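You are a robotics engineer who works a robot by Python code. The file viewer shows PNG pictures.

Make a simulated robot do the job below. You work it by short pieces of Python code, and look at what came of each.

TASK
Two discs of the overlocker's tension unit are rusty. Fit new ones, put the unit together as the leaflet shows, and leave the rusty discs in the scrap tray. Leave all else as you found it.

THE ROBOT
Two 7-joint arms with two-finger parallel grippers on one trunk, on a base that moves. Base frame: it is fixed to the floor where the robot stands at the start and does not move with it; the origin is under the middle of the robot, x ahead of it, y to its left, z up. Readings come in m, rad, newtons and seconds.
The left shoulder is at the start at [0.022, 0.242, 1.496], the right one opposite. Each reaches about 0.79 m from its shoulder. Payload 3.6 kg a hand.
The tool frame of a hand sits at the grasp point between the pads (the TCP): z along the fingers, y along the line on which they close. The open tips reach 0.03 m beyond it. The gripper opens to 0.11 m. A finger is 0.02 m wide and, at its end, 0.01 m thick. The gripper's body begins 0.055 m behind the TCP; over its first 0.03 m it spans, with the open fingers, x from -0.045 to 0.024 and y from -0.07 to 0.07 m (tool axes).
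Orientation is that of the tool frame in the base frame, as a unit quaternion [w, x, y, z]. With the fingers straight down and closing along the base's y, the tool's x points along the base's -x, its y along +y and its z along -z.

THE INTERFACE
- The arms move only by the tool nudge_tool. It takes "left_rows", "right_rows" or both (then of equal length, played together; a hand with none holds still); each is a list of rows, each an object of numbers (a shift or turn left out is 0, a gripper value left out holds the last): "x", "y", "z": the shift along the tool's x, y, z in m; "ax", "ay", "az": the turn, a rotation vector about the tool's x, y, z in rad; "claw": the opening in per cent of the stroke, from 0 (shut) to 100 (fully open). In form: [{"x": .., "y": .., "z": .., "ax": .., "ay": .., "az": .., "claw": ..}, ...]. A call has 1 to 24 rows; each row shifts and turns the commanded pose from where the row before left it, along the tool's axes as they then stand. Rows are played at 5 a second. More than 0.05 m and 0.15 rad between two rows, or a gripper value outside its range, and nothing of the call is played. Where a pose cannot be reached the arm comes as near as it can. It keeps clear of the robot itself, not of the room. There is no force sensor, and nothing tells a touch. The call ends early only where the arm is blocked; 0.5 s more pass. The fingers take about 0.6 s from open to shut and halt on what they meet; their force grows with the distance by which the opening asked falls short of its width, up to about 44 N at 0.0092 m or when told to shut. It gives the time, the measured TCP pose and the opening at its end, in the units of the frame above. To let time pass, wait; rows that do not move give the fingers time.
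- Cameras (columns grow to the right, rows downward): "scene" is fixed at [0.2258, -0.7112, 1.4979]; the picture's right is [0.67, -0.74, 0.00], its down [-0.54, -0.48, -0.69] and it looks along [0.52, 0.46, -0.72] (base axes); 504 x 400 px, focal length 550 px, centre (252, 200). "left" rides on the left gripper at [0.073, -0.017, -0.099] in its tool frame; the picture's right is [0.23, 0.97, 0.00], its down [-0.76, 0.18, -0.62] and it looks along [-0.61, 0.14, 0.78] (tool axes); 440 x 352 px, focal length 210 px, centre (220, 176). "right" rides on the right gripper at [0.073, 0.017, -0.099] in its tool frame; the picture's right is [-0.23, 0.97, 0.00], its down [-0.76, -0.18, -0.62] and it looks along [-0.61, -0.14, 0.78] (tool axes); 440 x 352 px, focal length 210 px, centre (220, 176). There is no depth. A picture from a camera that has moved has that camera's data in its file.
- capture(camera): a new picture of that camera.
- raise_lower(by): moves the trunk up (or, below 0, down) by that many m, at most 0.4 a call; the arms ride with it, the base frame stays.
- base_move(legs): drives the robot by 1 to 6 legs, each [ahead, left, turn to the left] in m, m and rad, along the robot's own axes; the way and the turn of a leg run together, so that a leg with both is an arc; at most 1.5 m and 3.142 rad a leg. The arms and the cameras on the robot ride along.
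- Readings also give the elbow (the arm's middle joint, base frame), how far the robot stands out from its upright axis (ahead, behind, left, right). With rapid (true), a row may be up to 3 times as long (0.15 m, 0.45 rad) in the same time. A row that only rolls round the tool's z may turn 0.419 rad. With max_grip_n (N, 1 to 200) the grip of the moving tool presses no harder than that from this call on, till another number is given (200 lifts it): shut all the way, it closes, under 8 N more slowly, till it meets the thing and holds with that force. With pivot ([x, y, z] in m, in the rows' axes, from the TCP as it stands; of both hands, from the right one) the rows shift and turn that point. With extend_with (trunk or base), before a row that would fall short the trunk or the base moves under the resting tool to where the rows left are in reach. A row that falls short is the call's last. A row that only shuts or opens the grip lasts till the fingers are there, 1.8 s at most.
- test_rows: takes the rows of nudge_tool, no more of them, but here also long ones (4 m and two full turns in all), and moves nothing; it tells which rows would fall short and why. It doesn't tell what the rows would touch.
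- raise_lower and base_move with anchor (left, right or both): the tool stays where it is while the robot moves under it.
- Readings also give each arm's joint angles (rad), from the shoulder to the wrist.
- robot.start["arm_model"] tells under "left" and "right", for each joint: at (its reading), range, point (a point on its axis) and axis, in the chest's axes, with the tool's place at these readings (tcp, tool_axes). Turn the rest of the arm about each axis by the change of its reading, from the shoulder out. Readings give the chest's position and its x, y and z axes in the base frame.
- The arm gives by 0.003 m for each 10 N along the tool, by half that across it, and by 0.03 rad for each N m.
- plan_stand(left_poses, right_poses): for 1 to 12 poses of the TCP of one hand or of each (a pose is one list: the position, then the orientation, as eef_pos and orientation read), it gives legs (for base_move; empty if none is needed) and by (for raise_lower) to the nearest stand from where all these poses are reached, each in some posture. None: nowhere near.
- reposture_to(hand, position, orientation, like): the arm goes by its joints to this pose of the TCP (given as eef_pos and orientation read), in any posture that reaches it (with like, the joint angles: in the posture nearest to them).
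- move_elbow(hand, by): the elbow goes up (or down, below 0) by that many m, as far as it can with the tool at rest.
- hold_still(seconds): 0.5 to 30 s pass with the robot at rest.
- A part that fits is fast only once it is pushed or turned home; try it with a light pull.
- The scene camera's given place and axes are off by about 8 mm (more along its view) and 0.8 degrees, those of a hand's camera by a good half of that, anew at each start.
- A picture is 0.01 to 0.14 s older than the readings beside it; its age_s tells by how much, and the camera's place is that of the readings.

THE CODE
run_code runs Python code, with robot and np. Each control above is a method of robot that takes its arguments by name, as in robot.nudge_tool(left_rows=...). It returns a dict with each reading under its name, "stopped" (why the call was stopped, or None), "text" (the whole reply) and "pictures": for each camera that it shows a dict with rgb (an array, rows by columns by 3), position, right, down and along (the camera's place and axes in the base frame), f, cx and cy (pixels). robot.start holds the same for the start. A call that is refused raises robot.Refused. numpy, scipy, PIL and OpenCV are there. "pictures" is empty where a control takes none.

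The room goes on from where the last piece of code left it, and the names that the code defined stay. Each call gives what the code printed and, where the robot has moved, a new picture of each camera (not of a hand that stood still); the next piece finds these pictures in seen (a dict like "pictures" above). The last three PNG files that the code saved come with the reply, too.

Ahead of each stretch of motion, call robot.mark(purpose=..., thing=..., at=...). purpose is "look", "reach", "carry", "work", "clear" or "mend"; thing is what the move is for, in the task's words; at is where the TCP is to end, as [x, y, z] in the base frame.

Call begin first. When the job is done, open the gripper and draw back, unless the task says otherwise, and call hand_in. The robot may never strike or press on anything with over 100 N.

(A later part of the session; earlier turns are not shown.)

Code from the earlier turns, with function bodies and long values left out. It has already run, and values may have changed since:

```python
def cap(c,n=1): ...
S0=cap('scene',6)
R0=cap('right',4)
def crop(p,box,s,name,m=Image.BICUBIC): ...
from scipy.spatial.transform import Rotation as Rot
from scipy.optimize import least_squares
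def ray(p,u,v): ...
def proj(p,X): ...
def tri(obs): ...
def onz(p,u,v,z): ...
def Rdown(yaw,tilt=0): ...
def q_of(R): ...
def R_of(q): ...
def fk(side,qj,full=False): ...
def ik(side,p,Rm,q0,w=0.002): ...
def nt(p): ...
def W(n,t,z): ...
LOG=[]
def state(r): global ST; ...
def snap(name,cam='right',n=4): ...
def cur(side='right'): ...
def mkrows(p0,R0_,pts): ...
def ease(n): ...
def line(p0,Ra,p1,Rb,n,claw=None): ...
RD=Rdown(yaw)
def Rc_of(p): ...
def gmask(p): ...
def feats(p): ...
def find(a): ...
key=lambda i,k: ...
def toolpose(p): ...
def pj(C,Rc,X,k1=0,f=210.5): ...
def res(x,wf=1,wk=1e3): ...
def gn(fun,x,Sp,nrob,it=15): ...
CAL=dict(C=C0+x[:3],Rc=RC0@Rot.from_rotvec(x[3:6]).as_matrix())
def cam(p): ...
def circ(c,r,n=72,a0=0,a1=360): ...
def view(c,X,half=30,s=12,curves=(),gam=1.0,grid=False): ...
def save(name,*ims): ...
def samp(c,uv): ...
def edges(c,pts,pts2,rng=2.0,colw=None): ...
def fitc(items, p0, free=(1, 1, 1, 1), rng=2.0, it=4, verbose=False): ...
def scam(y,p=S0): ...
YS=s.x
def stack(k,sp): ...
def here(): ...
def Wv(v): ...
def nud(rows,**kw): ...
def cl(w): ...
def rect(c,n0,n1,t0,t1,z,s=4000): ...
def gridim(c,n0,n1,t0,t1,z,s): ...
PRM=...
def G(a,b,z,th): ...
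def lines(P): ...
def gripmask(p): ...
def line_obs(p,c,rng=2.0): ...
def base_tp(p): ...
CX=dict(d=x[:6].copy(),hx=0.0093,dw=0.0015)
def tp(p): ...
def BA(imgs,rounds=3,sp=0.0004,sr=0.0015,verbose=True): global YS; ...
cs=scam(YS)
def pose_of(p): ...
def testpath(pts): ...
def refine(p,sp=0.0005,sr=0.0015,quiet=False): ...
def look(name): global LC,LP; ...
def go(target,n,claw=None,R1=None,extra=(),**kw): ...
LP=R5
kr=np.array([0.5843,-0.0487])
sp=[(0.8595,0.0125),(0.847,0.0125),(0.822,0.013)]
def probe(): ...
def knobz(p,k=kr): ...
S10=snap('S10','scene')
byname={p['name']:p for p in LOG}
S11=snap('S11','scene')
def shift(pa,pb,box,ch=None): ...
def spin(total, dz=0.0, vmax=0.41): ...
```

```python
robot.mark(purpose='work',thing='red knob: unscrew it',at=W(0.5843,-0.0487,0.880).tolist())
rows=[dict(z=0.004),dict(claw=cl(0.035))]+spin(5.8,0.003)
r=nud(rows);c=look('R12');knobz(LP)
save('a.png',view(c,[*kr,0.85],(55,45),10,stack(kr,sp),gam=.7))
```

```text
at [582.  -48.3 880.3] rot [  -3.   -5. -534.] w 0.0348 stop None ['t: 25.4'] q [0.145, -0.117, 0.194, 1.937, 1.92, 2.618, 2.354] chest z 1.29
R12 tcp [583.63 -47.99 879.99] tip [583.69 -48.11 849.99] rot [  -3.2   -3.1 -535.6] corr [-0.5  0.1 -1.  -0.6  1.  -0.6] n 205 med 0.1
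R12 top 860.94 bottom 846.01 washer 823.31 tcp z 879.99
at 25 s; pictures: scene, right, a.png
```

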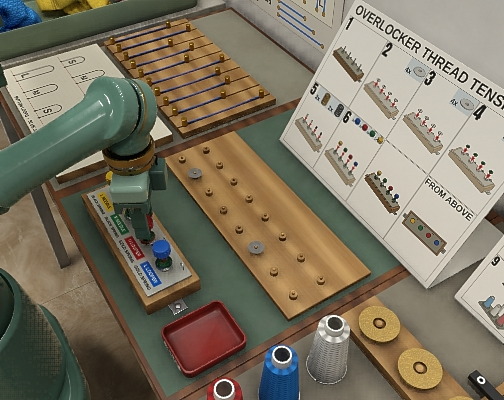

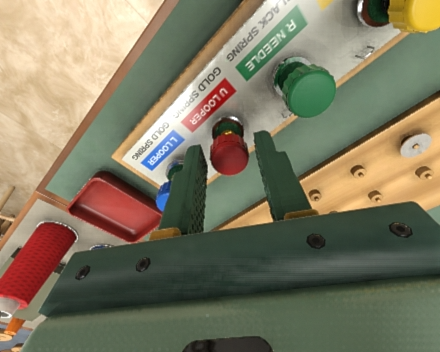

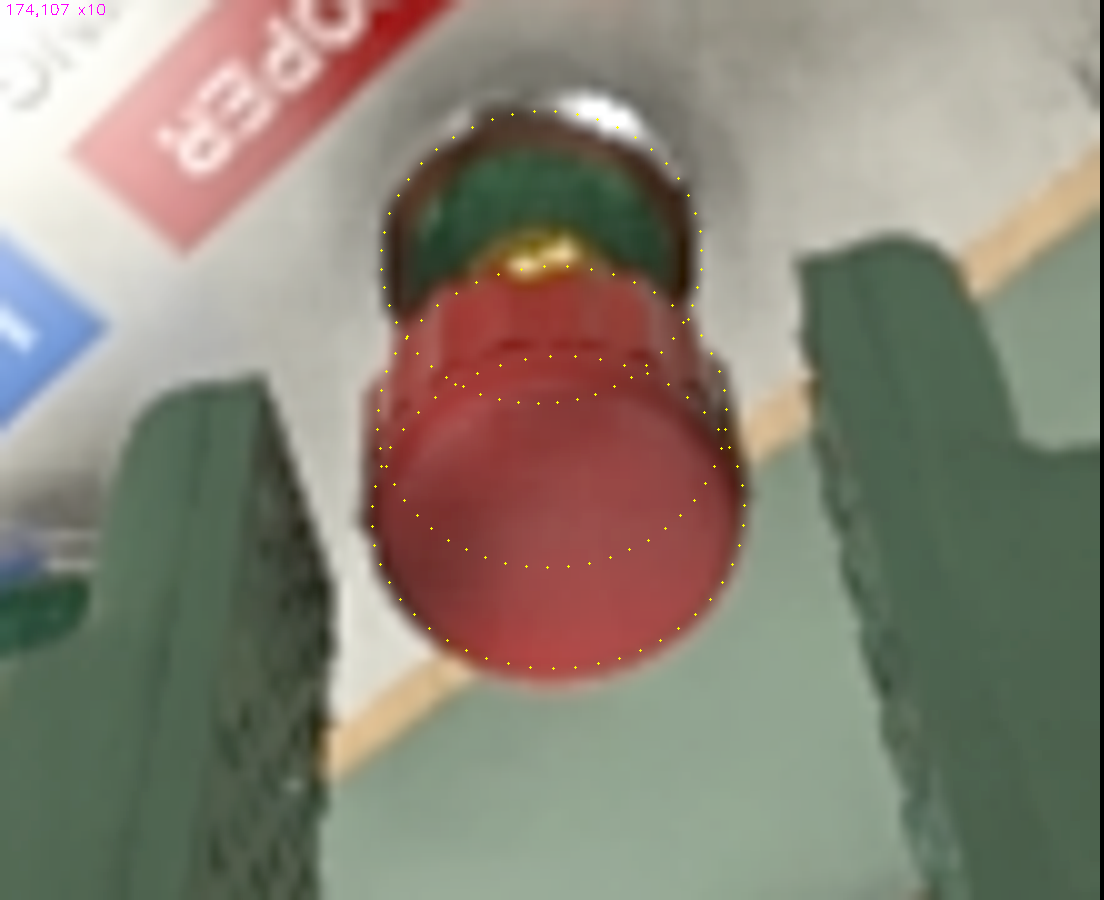

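```python
rows=[dict(claw=0)]+spin(-5.8,-0.0012)
for k in (1,2,3): rows[k]['z']-=0.0008
r=nud(rows,max_grip_n=30);c=look('R13');knobz(LP)
save('a.png',view(c,[*kr,0.85],(55,45),10,stack(kr,sp),gam=.7))
```

```text
at [584.  -49.8 881.7] rot [    4.     3. -1010.] w 0.0257 stop None ['t: 29.6'] q [0.166, 0.463, -0.262, 1.937, 2.742, 2.384, -2.623] chest z 1.2904
R13 tcp [583.85 -48.66 880.46] tip [583.81 -48.54 850.46] rot [    3.      3.1 -1010.1] corr [-0.3 -0.5 -1.6 -0.7  1.  -0.5] n 162 med 0.1
R13 top 862.1 bottom 846.9 washer 824.1 tcp z 880.46
at 30 s; pictures: scene, right, a.png
```

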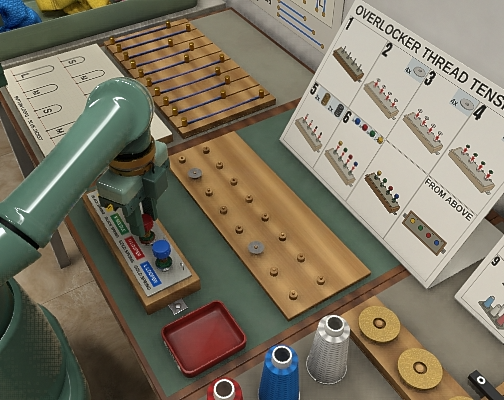

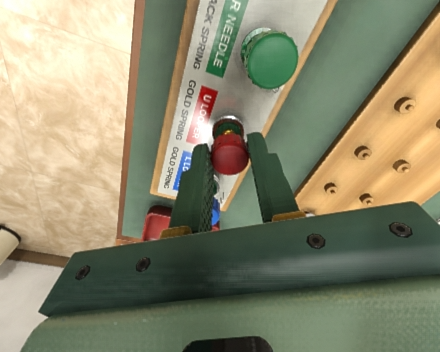

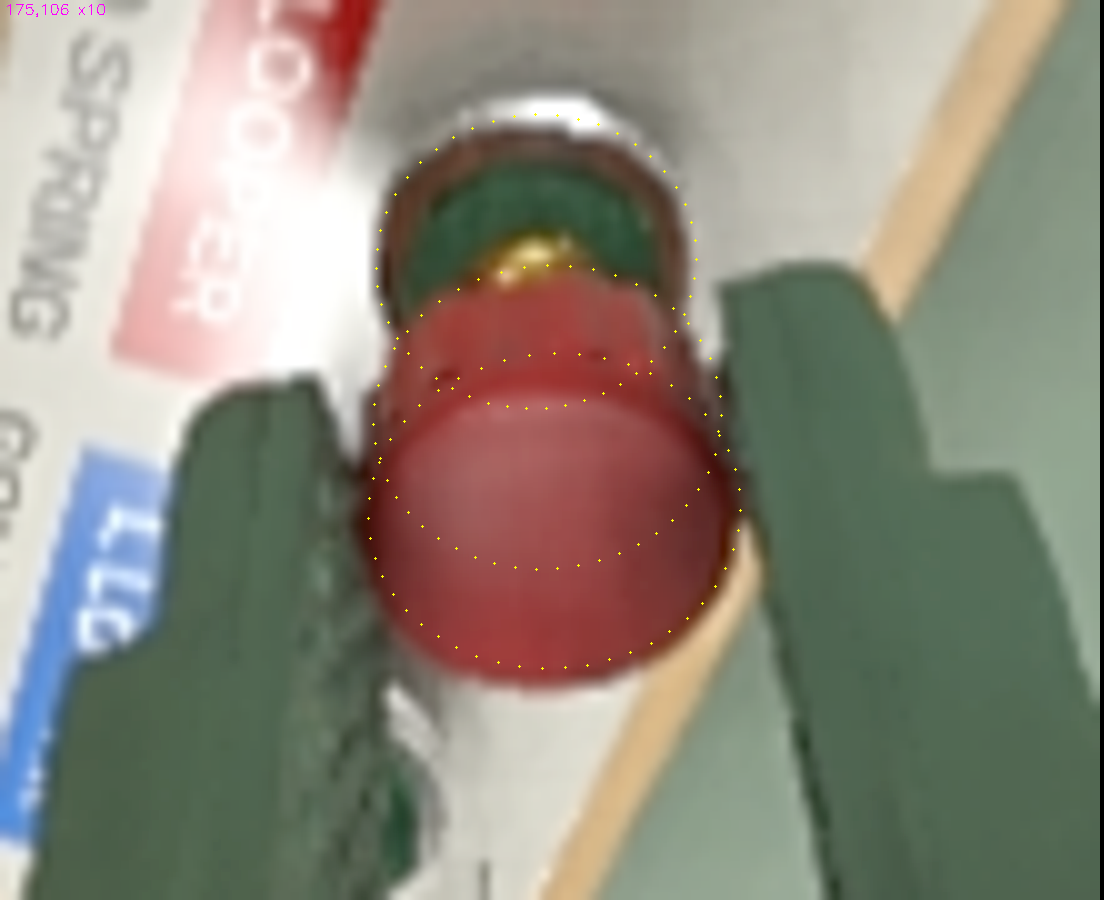

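```python
def unscrew_stroke(name,relax=0.0026,A=5.8,k=None):
    nud([dict(z=relax),dict(claw=cl(0.035))]+spin(A)+[dict(claw=0)],max_grip_n=30)
    rows=spin(-A,-0.001)
    for i in (0,1,2): rows[i]['z']-=relax/3
    nud(rows);c=look(name);knobz(LP,k if k is not None else kr);return c
c=unscrew_stroke('R14')
save('a.png',view(c,[*kr,0.85],(55,45),10,stack(kr,sp),gam=.7))
```

```text
at [583.4 -49.4 881.7] rot [   2.   -2. -536.] w 0.0258 stop None ['t: 34.3'] q [0.14, -0.098, 0.183, 1.943, 1.941, 2.627, 2.365] chest z 1.2901
at [583.8 -49.1 882.2] rot [    6.     3. -1010.] w 0.0257 stop None ['t: 37.9'] q [0.171, 0.48, -0.276, 1.943, 2.765, 2.377, -2.599] chest z 1.2903
R14 tcp [583.76 -48.57 881.68] tip [583.72 -48.41 851.68] rot [    4.3     3.7 -1011.8] corr [-1.5 -0.5  0.8 -1.   1.1 -1. ] n 165 med 0.1
R14 top 863.07 bottom 847.75 washer 824.11 tcp z 881.68
at 38 s; pictures: scene, a.png
```

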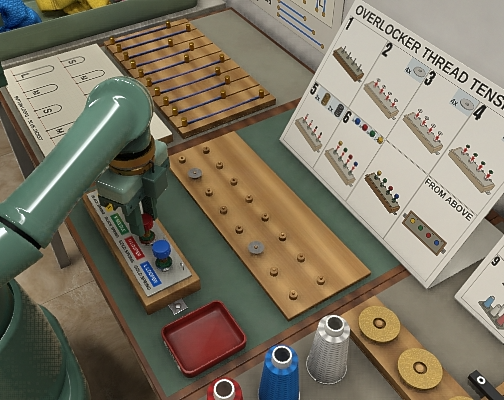

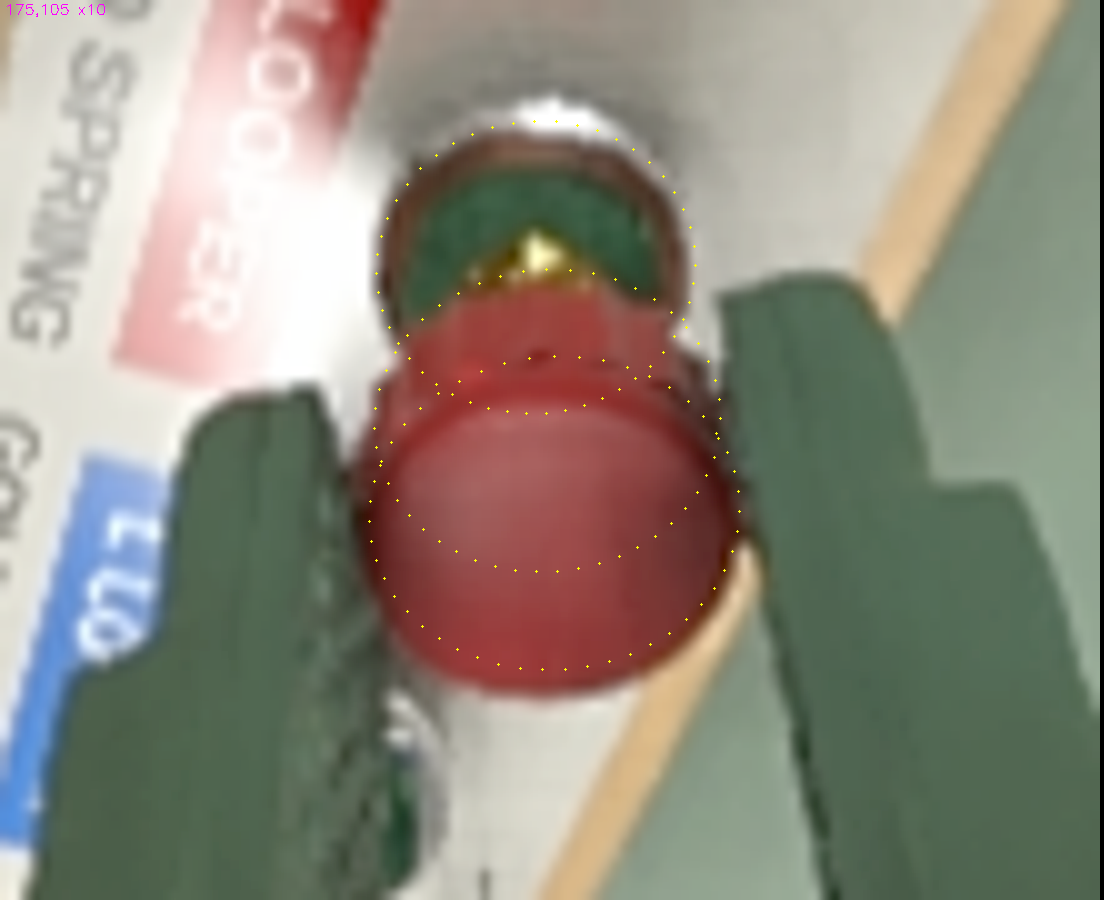

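```python
c=unscrew_stroke('R15')
save('a.png',view(c,[*kr,0.85],(55,45),10,stack(kr,sp),gam=.7))
```

```text
at [583.8 -49.5 883.8] rot [  -2.   -0. -532.] w 0.0256 stop None ['t: 42.5'] q [0.15, -0.099, 0.183, 1.936, 1.911, 2.649, 2.34] chest z 1.2909
at [584.3 -51.  884.4] rot [   -1.     4. -1013.] w 0.0259 stop None ['t: 46.1'] q [0.178, 0.476, -0.276, 1.944, 2.745, 2.402, -2.616] chest z 1.2895
R15 tcp [584.3  -49.24 883.54] tip [584.19 -49.25 853.54] rot [   -2.      3.1 -1013.6] corr [-0.4  0.7 -0.7 -0.2  0.7 -1.7] n 165 med 0.11
R15 top 864.04 bottom 847.12 washer 824.27 tcp z 883.54
at 46 s; pictures: scene, a.png
```

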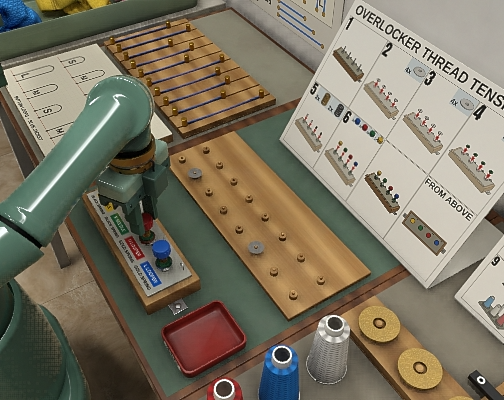

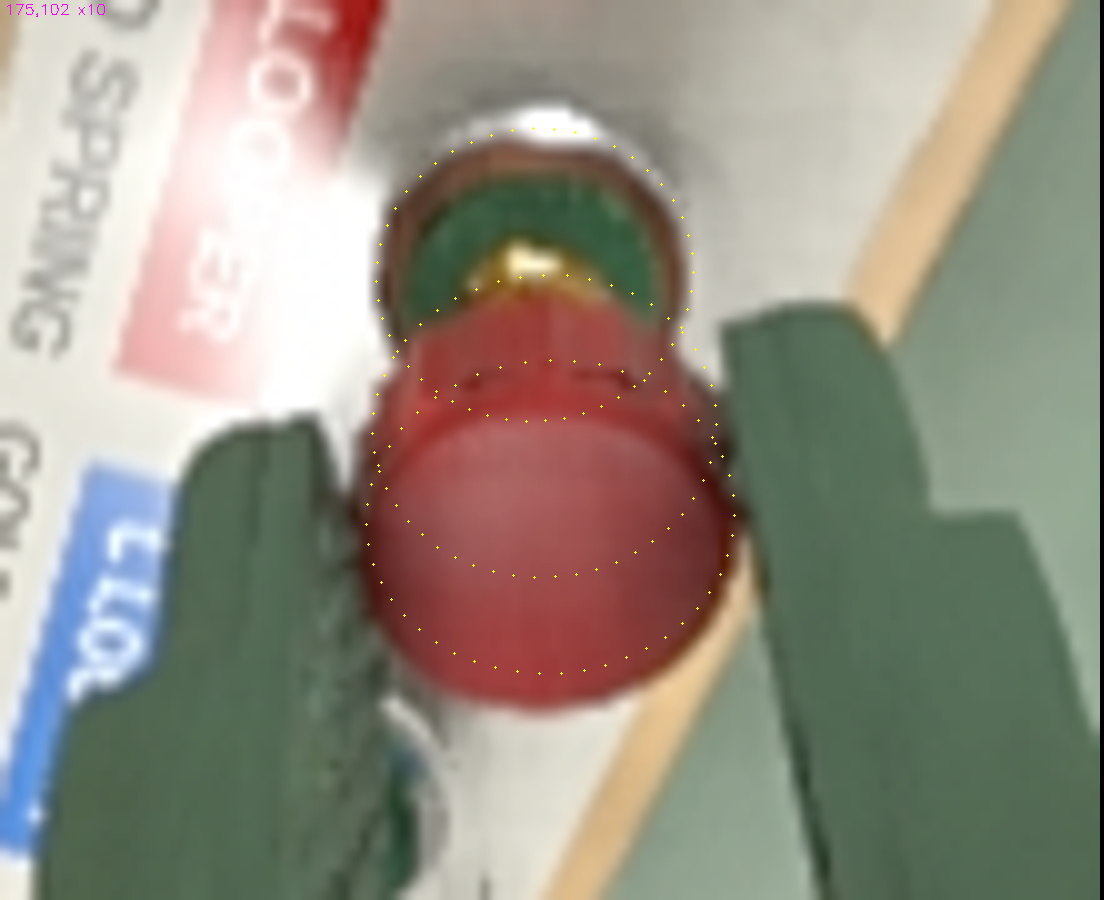

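```python
c=unscrew_stroke('R16')
save('a.png',view(c,[*kr,0.85],(55,45),10,stack(kr,sp),gam=.7))
```

```text
at [584.5 -50.7 885.1] rot [   3.   -4. -532.] w 0.0259 stop None ['t: 50.7'] q [0.15, -0.098, 0.183, 1.944, 1.904, 2.662, 2.332] chest z 1.2907
at [583.4 -50.4 888.3] rot [   -1.    -6. -1010.] w 0.0258 stop None ['t: 54.3'] q [0.187, 0.508, -0.305, 1.957, 2.787, 2.375, -2.564] chest z 1.291
R16 tcp [583.86 -48.75 886.68] tip [584.   -48.92 856.68] rot [   -2.8    -7.2 -1011.8] corr [-0.9 -0.1 -0.1 -0.6  1.1 -1.6] n 172 med 0.1
R16 top 860.5 bottom 849.22 washer 823.94 tcp z 886.68
at 54 s; pictures: scene, right, a.png
```

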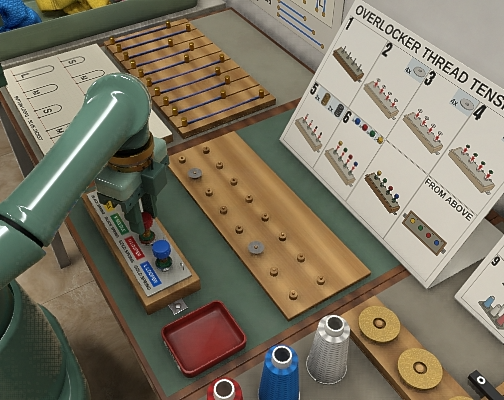

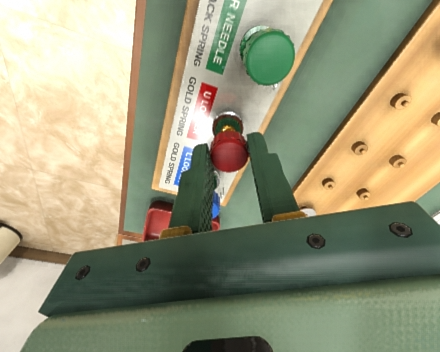

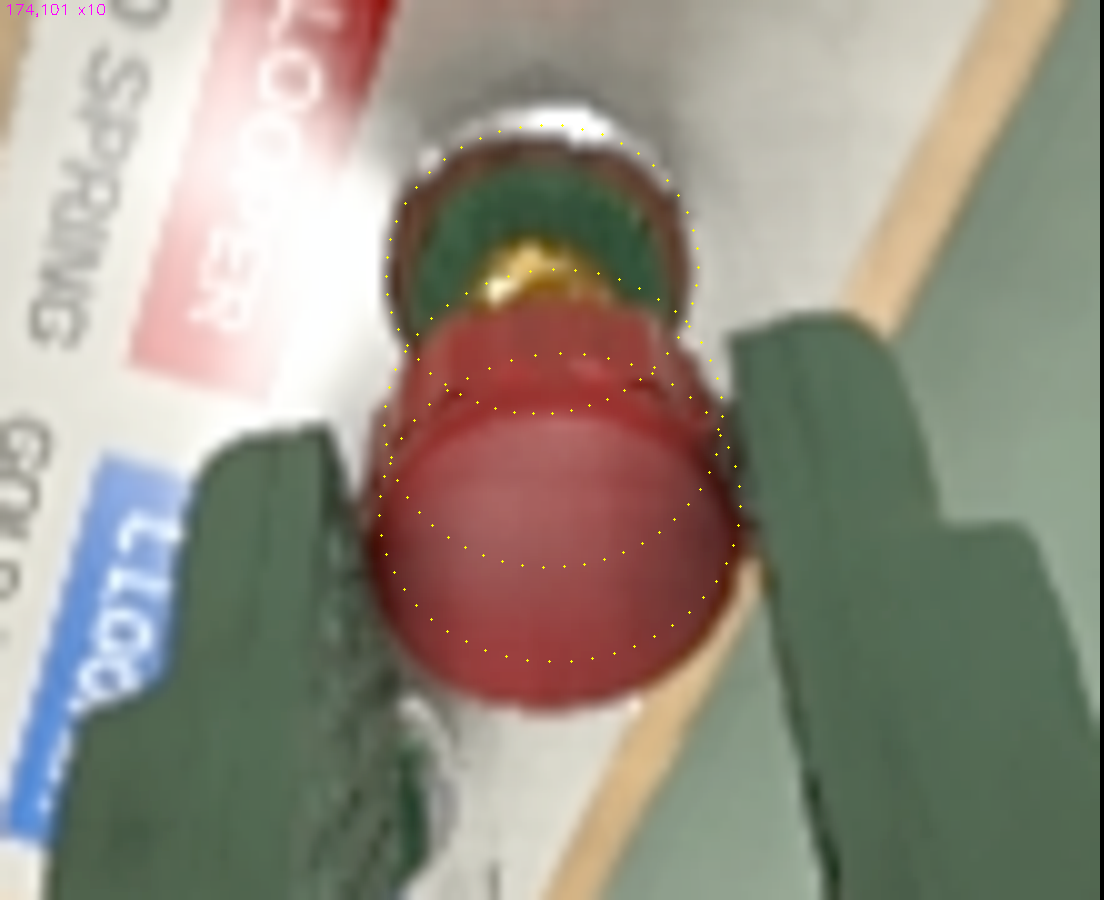

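```python
byname={p['name']:p for p in LOG}
RI=[R0]+[byname[f'R{i}'] for i in range(1,17)]
BA(RI,rounds=2,sp=0.0007,verbose=False);print(CX,{k:round(v*1000,1) for k,v in PRM.items()})
cs=scam(YS);CM={p['name']:cam(p) for p in RI}
def facing(p):
    t,Rt=tp(p);return np.degrees(np.arctan2(-Rt[1,0],-Rt[0,0]))
ang=dict(R1=0,R2=0,R3=0,R4=0,R5=0,R6=0,R7=0,R8=0,R9=.5,R10=2.07,R11=5.27,R12=5.27,R13=11.07,R14=16.87,R15=22.67)
its=[]
for n_,a_ in ang.items():
    c=dict(CM[n_]);c['position']=c['position']-[0,0,a_/2/np.pi*0.001];f=facing(byname[n_]);its.append((c,f-50,f+50))
KR=fitc(its,[0.5838,-0.0488,0.8605,0.0125],verbose=True);kr=KR[:2]
f=facing(LP);print(fitc([(cam(LP),f-45,f+45)],[*kr,0.867,KR[3]],(0,0,1,0)))
for n_ in ang: print(n_,tp(byname[n_])[0]+tp(byname[n_])[1][:,2]*.026-[*kr,0])
# new discs
D1=fitc([(CM[n_],-90,90) for n_ in('R1','R9','R10')]+[(cs,-150,100)],[0.728,-0.1445,0.7975,0.013],verbose=True)
D2=fitc([(CM[n_],-60,110) for n_ in('R2','R3','R4','R5','R12')]+[(CM['R10'],0,200),(cs,-100,100)],[0.731,0.0655,0.7975,0.013],verbose=True)
c=CM['R10'];save('a.png',view(c,(50,90),(50,90),6,gam=.8),view(CM['R12'],(370,170),(70,50),6))
save('b.png',view(CM['R9'],(75,205),(65,30),10))
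```

```text
{'d': array([ 0.0031, -0.0045,  0.0012,  0.0105, -0.0043,  0.0053]), 'hx': np.float64(0.009401837779934634), 'dw': np.float64(0.0019236237522422205)} {'th': np.float64(10.8), 'zp': np.float64(810.9), 'zm': np.float64(778.1), 'zb': np.float64(786.4), 'zk': np.float64(804.9), 'pa0': np.float64(539.6), 'pa1': np.float64(613.5), 'pb0': np.float64(-143.9), 'pb1': np.float64(106.6), 'la0': np.float64(554.4), 'la1': np.float64(567.7), 'lb': np.float64(-48.8), 'ls': np.float64(60.3), 'lw': np.float64(25.2), 'ka1': np.float64(621.6), 'ma0': np.float64(499.2), 'mb0': np.float64(-283.0), 'mb1': np.float64(154.9), 'ba0': np.float64(702.8), 'ba1': np.float64(863.5), 'bb0': np.float64(-274.5), 'bb1': np.float64(147.3), 'thb': np.float64(10.6), 'thm': np.float64(10.6)}
fit [584.2  -48.85 860.67  12.34] med 0.1 240
[ 0.5842 -0.0489  0.8659  0.0123]
R1 [-0.0061 -0.0352  1.0076]
R2 [-0.0116 -0.0081  1.0086]
R3 [-0.011  -0.009   0.9073]
R4 [ 0.0008 -0.0005  0.8721]
R5 [ 0.0011 -0.0005  0.873 ]
R6 [0.0011 0.0006 0.8526]
R7 [0.0001 0.0001 0.8546]
R8 [0.0001 0.0001 0.8551]
R9 [0.0003 0.0001 0.8558]
R10 [-0.0002  0.0004  0.8561]
R11 [ 0.0002 -0.0002  0.8568]
R12 [-0.0003  0.0008  0.8541]
R13 [-0.0001  0.0004  0.8546]
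R14 [-0.0002  0.0005  0.8559]
R15 [ 0.0003 -0.0003  0.8577]
fit [ 728.74 -144.02  798.67   13.15] med 0.14 121
fit [731.25  65.1  798.52  13.2 ] med 0.1 206
at 54 s; pictures: a.png, b.png
```

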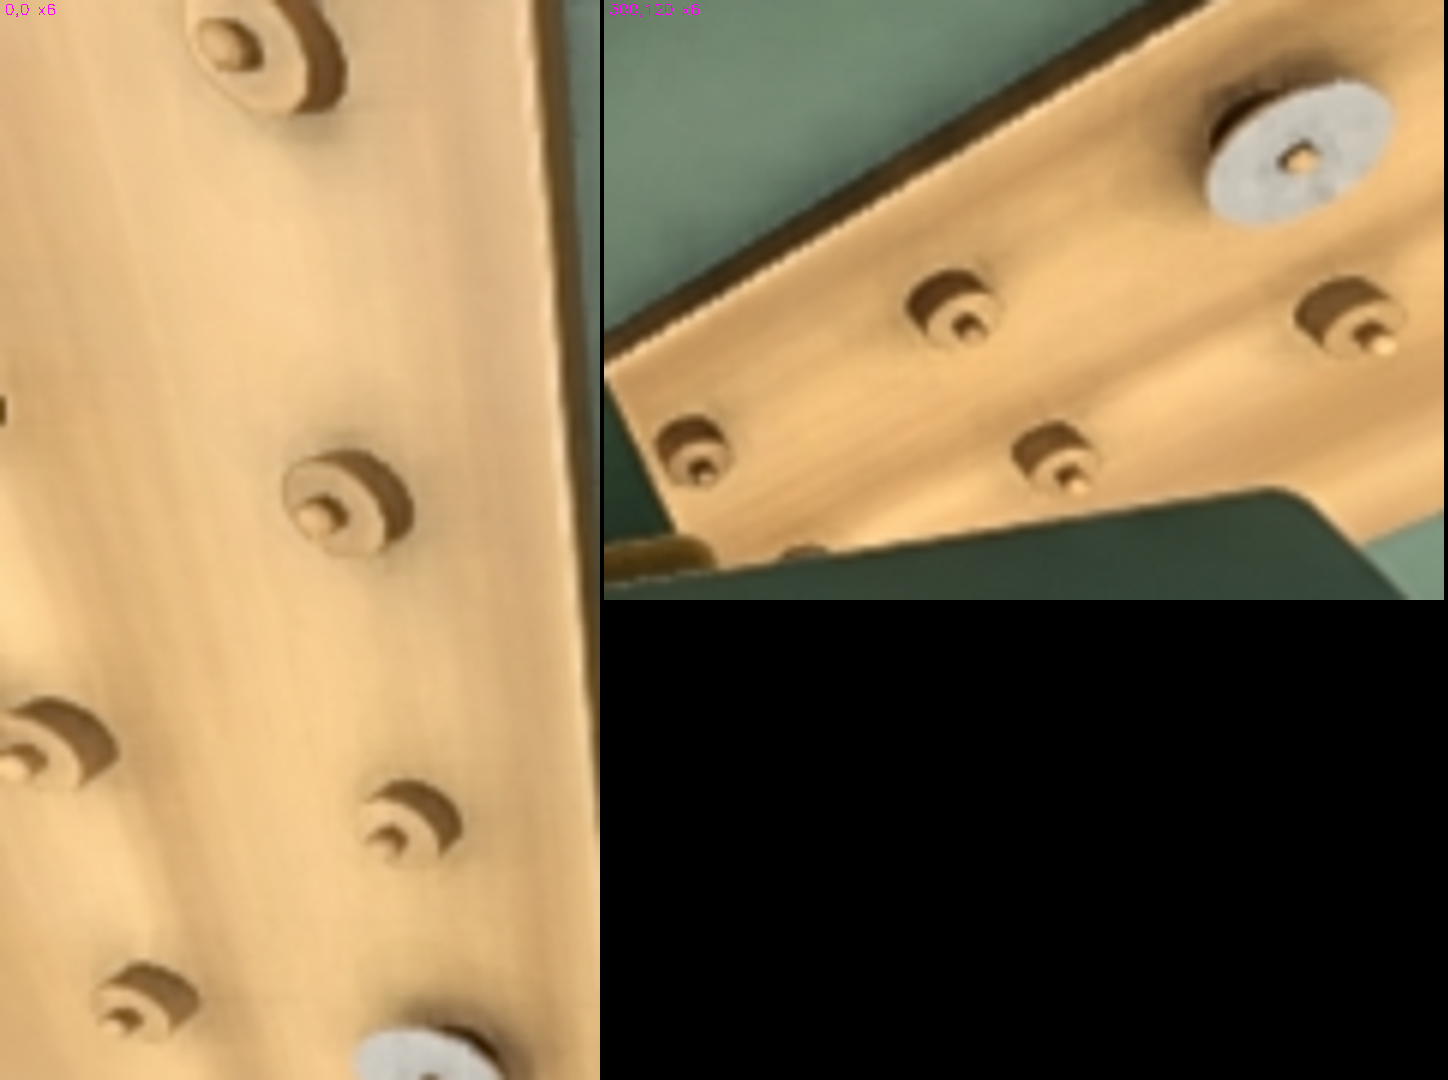

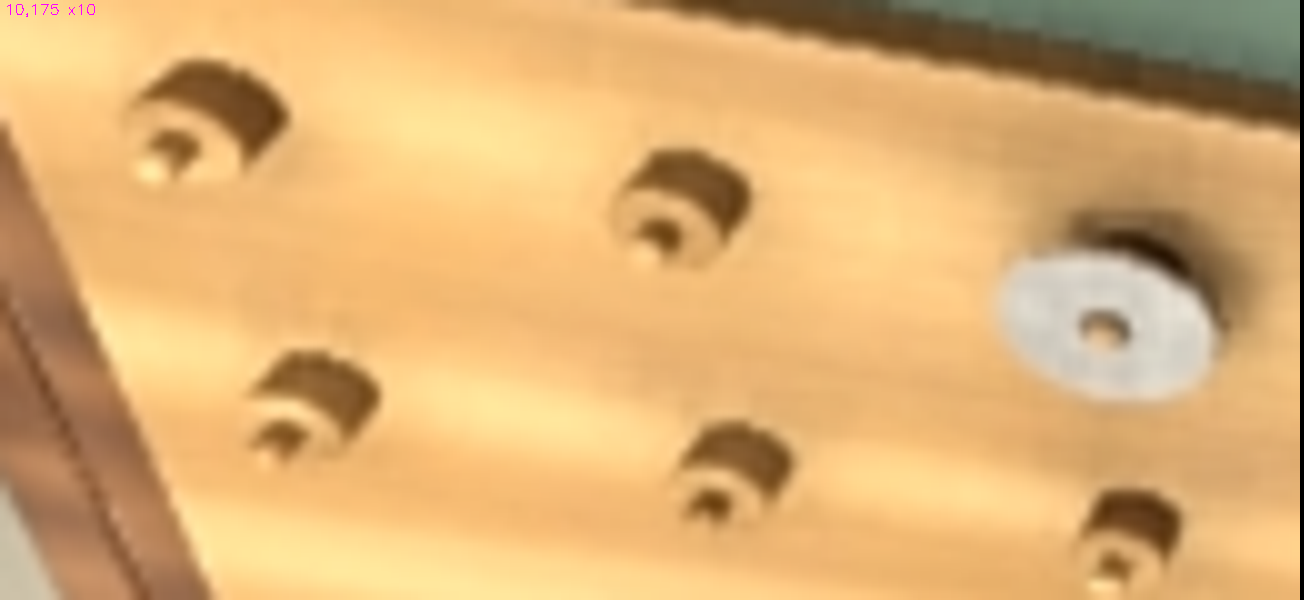

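```python
stepv=(D2[:2]-D1[:2])/4
PEG={i:D2[:2]-stepv*(i-1) for i in range(8)}
def dirto(c,k): d=c['position'][:2]-k[:2];return np.degrees(np.arctan2(d[1],d[0]))
def vis(p,k,z=0.79):
    c=cam(p) if p['cam']=='right' else scam(YS,p);uv=proj(c,circ([*k[:2],z],0.008,8))
    if p['cam']!='right': return True
    if uv.min()<4 or uv[:,0].max()>436 or uv[:,1].max()>348: return False
    m=gripmask(p);return all(m[int(v),int(u)]>0 for u,v in uv)
for i in (0,2,3,4,6,7):
    cams=[CM[p['name']] for p in RI[1:] if vis(p,PEG[i]) and p['name'] not in('R7','R8','R13','R14','R15')]+[cs]
    b=fitc([(c,dirto(c,PEG[i])-65,dirto(c,PEG[i])+65,(-1,-1,-1)) for c in cams],[*PEG[i],0.7864,0.006],(1,1,0,1),rng=1.5)
    b2=fitc([(c,dirto(c,PEG[i])-65,dirto(c,PEG[i])+65,(1,1,1)) for c in cams],[*PEG[i],0.7864,0.006],(1,1,0,1),rng=1.5)
    t1=fitc([(c,dirto(c,PEG[i])-60,dirto(c,PEG[i])+60,(-1,-1,-1)) for c in cams],[*PEG[i],0.7945,0.006],(1,1,1,0),rng=1.5)
    t2=fitc([(c,dirto(c,PEG[i])-60,dirto(c,PEG[i])+60,(1,1,1)) for c in cams],[*PEG[i],0.7945,0.006],(1,1,1,0),rng=1.5)
    print(i,len(cams),(PEG[i]*1000).round(1),(b*1000).round(1),(b2*1000).round(1),(t1*1000).round(1),(t2*1000).round(1))
pg=[(0.7864,0.006),(0.7945,0.006),(0.7945,0.002),(0.8005,0.002)]
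save('a.png',view(CM['R10'],[*PEG[4],0.793],20,16,stack(PEG[4],pg)),view(CM['R9'],[*PEG[7],0.793],20,16,stack(PEG[7],pg)))
robot.mark(purpose='carry',thing='red knob to a peg',at=W(*PEG[6],0.831).tolist())
nud([dict(z=-0.002),dict(z=-0.003)]);c=look('R17');f=facing(LP);print(fitc([(c,f-45,f+45)],[*kr,tp(LP)[0][2]-0.021,KR[3]],(0,0,1,0)))
save('b.png',view(c,[*kr,0.85],(55,45),10,stack(kr,sp),gam=.7))
```

```text
0 6 [731.9 117.4] [732.6 118.1 786.4   5.8] [732.7 121.  786.4  11.2] [731.9 117.5 787.4   6. ] [731.6 117.4 795.    6. ]
2 6 [730.6  12.8] [731.1  13.1 786.4   5.7] [730.7  13.  786.4   7.3] [730.7  12.9 787.3   6. ] [730.5  13.  794.8   6. ]
3 9 [730.  -39.5] [730.6 -39.4 786.4   5.7] [730.2 -39.7 786.4   8.1] [730.1 -39.4 787.4   6. ] [729.9 -39.4 794.9   6. ]
4 6 [729.4 -91.7] [729.8 -91.8 786.4   5.3] [729.7 -91.5 786.4   8.6] [729.7 -91.8 787.5   6. ] [729.7 -91.7 794.8   6. ]
6 3 [ 728.1 -196.3] [ 729.  -196.4  786.4    5.5] [ 728.7 -195.8  786.4    8.5] [ 728.9 -196.3  787.     6. ] [ 728.6 -196.2  794.5    6. ]
7 4 [ 727.5 -248.6] [ 728.4 -248.9  786.4    5.3] [ 727.8 -248.3  786.4    8. ] [ 728.  -248.7  787.7    6. ] [ 728.  -248.5  794.8    6. ]
at [584.8 -50.7 891.7] rot [    1.    -6. -1017.] w 0.0258 stop None ['t: 55.0'] q [0.197, 0.518, -0.309, 1.967, 2.789, 2.396, -2.562] chest z 1.291
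R17 tcp [584.81 -48.36 892.66] tip [584.97 -48.43 862.67] rot [    0.4    -6.1 -1013. ] corr [-0.6  0.7 -0.6 -0.4 -0.2  1.4] n 176 med 0.11
[ 0.5842 -0.0489  0.8718  0.0123]
at 55 s; pictures: scene, right, a.png, b.png
```

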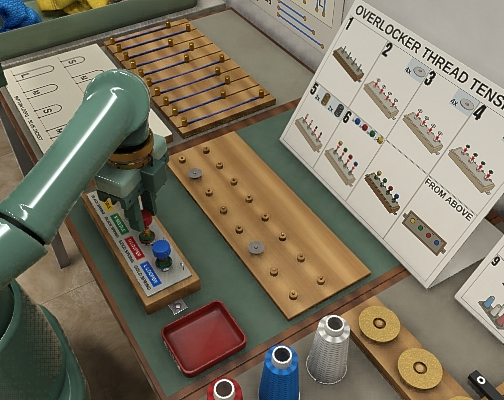

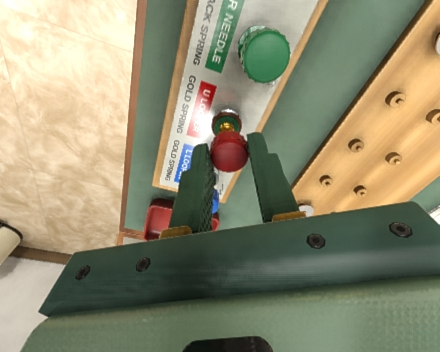

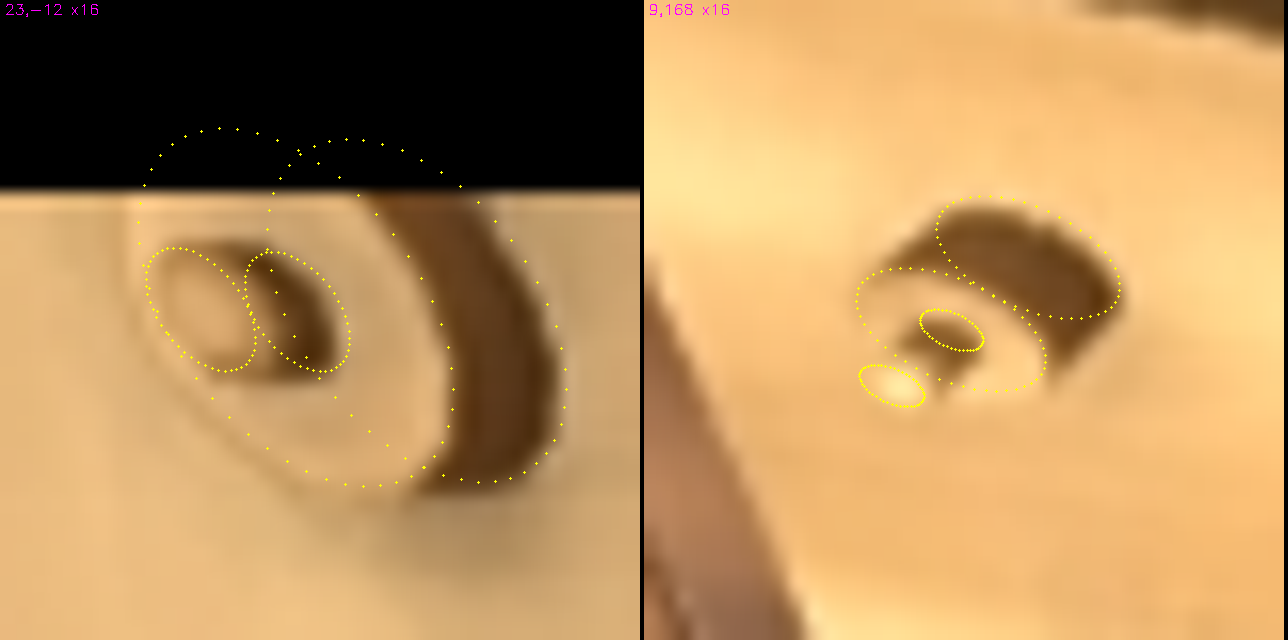

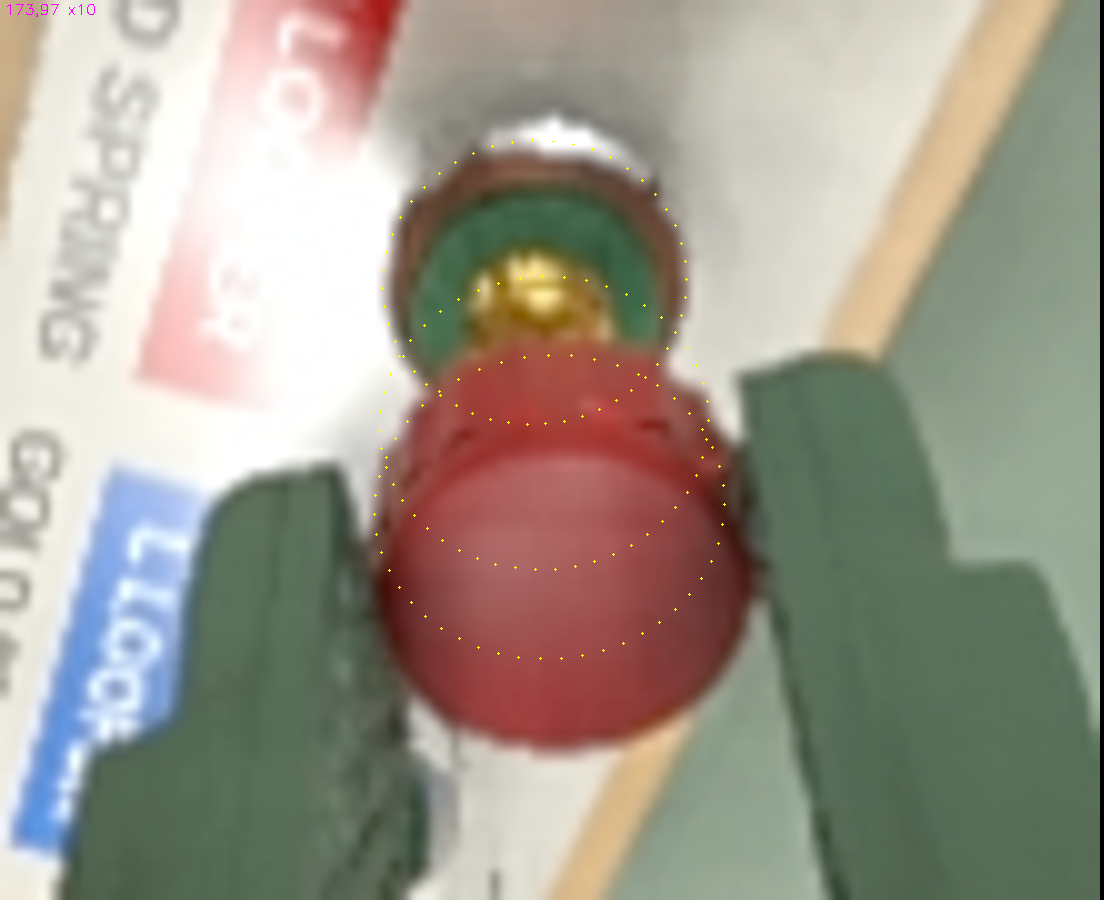

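```python
PEG={0:[.7316,.1174],1:[.7311,.0651],2:[.7305,.0130],3:[.7300,-.0394],4:[.7295,-.0917],5:[.7289,-.1440],6:[.7285,-.1962],7:[.7280,-.2485]}
PEG={k:np.array(v) for k,v in PEG.items()};ZPEG=0.7948;ZPIN=0.8008
def arcpath(p0,p1,zup,zdn=None,h0=0.012,h1=None):
    # straight up from p0 to zup, an arch, straight down from zdn to p1
    p0=np.array(p0,float);p1=np.array(p1,float);zdn=p1[2] if zdn is None else zdn
    a=np.array([*p0[:2],max(zup,p0[2])]);b=np.array([*p1[:2],zdn]);top=max(a[2],b[2])+h0
    c1=np.array([*a[:2],top]);c2=np.array([*b[:2],top if h1 is None else h1]);s=np.linspace(0,1,200)[:,None]
    bz=(1-s)**3*a+3*s*(1-s)**2*c1+3*s*s*(1-s)*c2+s**3*b
    return np.vstack([np.linspace(p0,a,30),bz,np.linspace(b,p1,30)])
def timed(path,v=0.20,vend=0.035,acc=0.45,n=None,slow0=0.0):
    d=np.r_[0,np.cumsum(np.linalg.norm(np.diff(path,axis=0),axis=1))];L=d[-1];s=np.linspace(0,L,600)
    vv=np.minimum(v,np.sqrt(np.minimum(vend**2+2*acc*np.maximum(s-slow0,0),vend**2+2*acc*(L-s))))
    t=np.r_[0,np.cumsum(np.diff(s)/((vv[1:]+vv[:-1])/2))];n=n or max(2,int(np.ceil(t[-1]/0.2)))
    ss=np.interp(np.arange(1,n+1)/n*t[-1],t,s)
    return np.stack([np.interp(ss,d,path[:,k]) for k in range(3)],1)
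def follow(pts,yaws=None,claws=None,extra=(),dry=False,**kw):
    # yaws: absolute yaw of the tool (ccw from above) for each point
    p,R=pose_of(LP);n=len(pts)
    y0=np.radians(facing(LP))
    err=(Rot.from_euler('z',y0)*RD)*R.inv();ev=err.as_rotvec()
    seq=[]
    for i in range(n):
        s=(i+1)/n;yy=y0*(1-s) if yaws is None else yaws[i]
        Ri=Rot.from_euler('z',yy)*Rot.from_rotvec(Rot.from_euler('z',-y0).apply(-ev*(1-s)))*RD
        seq.append((Wv(pts[i]),Ri,None if claws is None else claws[i]))
    rows=mkrows(p,R,seq)+list(extra)
    if dry: return rows
    return nud(rows,**kw)
t0=tp(LP)[0];y0=np.radians(facing(LP))+2*np.pi
tgt=[*PEG[6],0.848]
lift=np.array([[*t0[:2],t0[2]+d] for d in(0.004,0.010)])
pts=np.vstack([lift,timed(arcpath(lift[-1],tgt,0.907,0.852,h0=0.008),n=15,vend=0.06)])
a=np.array([r_['az'] for r_ in spin(y0)]);print(len(a))
yaws=np.r_[y0,y0,y0-np.cumsum(a)];print(np.c_[pts,yaws].round(3))
rows=follow(pts,yaws,dry=True);print(rows[5]);print(robot.test_rows(right_rows=rows)['text'])
```

```text
15
[[ 0.585 -0.048  0.897  5.27 ]
 [ 0.585 -0.048  0.903  5.27 ]
 [ 0.587 -0.05   0.908  5.12 ]
 [ 0.595 -0.058  0.91   4.82 ]
 [ 0.605 -0.07   0.911  4.423]
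 [ 0.618 -0.083  0.91   4.026]
 [ 0.631 -0.096  0.91   3.628]
 [ 0.644 -0.11   0.908  3.231]
 [ 0.657 -0.123  0.906  2.834]
 [ 0.67  -0.136  0.903  2.436]
 [ 0.683 -0.149  0.899  2.039]
 [ 0.695 -0.162  0.894  1.642]
 [ 0.708 -0.175  0.887  1.245]
 [ 0.719 -0.186  0.878  0.847]
 [ 0.726 -0.193  0.866  0.45 ]
 [ 0.728 -0.196  0.856  0.15 ]
 [ 0.728 -0.196  0.848  0.   ]]
{'x': -0.00902756257964071, 'y': 0.016133449634685826, 'z': 0.00020757106521042363, 'ax': 0.0015087393607789432, 'ay': -0.0005603007325766362, 'az': 0.39728865665911867}
every row is in reach
at 55 s; pictures: scene
```

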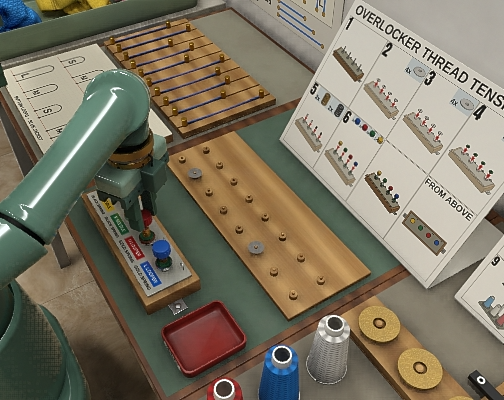

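```python
def follow(pts,yaws=None,claws=None,extra=(),dry=False,y0=0.0,start=None,**kw):
    p=Wv(tp(LP)[0] if start is None else start);R=Rot.from_euler('z',y0)*RD
    seq=[(Wv(pts[i]),Rot.from_euler('z',y0 if yaws is None else yaws[i])*RD,None if claws is None else claws[i]) for i in range(len(pts))]
    rows=mkrows(p,R,seq)
    for r_ in rows:
        for k in('ax','ay'): r_.pop(k)
        if abs(r_['az'])<1e-9: r_.pop('az')
    rows+=list(extra)
    if dry: return rows
    return nud(rows,**kw)
follow(pts,yaws,y0=y0)
c=look('R18');S18=snap('S18','scene')
t,Rt=tp(LP)
def held(x,y,z): t,Rt=tp(LP);return t+Rt@[x,y,z]
kk=held(0,0,0.0209)
pg=[(0.7864,0.0058),(ZPEG,0.0058),(ZPIN,0.002)]
save('a.png',view(c,(228,140),(50,50),8,stack(PEG[6],pg)+[circ(kk,KR[3]),circ(kk-[0,0,0.015],0.0125)],gam=.7),view(scam(YS,S18),[*PEG[6],0.81],(20,26),15,stack(PEG[6],pg)+[circ(kk,KR[3]),circ(kk-[0,0,0.015],0.0125)],gam=.7))
save('b.png',view(scam(YS,S18),[*kr,0.835],(20,26),18,gam=.7))
```

```text
Traceback (most recent call last):
  File "code42", line 12, in <module>
    follow(pts,yaws,y0=y0)
    ~~~~~~^^^^^^^^^^^^^^^^
  File "code42", line 11, in follow
    return nud(rows,**kw)
  File "code17", line 6, in nud
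    r=robot.nudge_tool(right_rows=rows,**kw);state(r)
Refused: row 4 steps farther than a row can; nothing moved
at 55 s; pictures: scene
```

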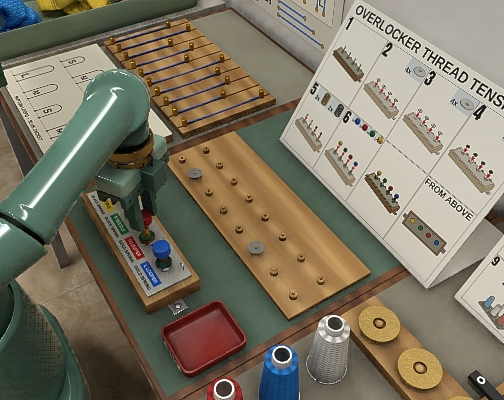

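```python
follow(pts,yaws,y0=y0,rapid=True)
c=look('R18');S18=snap('S18','scene')
t,Rt=tp(LP)
def held(x,y,z): t,Rt=tp(LP);return t+Rt@[x,y,z]
kk=held(0,0,0.0209)
pg=[(0.7864,0.0058),(ZPEG,0.0058),(ZPIN,0.002)]
save('a.png',view(c,(228,140),(50,50),8,stack(PEG[6],pg)+[circ(kk,KR[3]),circ(kk-[0,0,0.015],0.0125)],gam=.7),view(scam(YS,S18),[*PEG[6],0.81],(20,26),15,stack(PEG[6],pg)+[circ(kk,KR[3]),circ(kk-[0,0,0.015],0.0125)],gam=.7))
save('b.png',view(scam(YS,S18),[*kr,0.835],(20,26),18,gam=.7))
```

```text
at [ 730.1 -197.5  849.6] rot [ 2. -2. -2.] w 0.0258 stop None ['t: 58.8'] q [0.857, -0.031, 0.915, 0.97, 1.957, 1.831, 1.876] chest z 1.2908
numpy/_core/fromnumeric.py:3860: RuntimeWarning: Mean of empty slice.
  return _methods._mean(a, axis=axis, dtype=dtype,
numpy/_core/_methods.py:144: RuntimeWarning: invalid value encountered in scalar divide
  ret = ret.dtype.type(ret / rcount)
R18 tcp [ 729.95 -198.02  850.05] tip [ 730.   -197.89  820.05] rot [ 4.6 -1.7 -2.2] corr [0. 0. 0. 0. 0. 0.] n 0 med nan
at 59 s; pictures: scene, right, a.png, b.png
```

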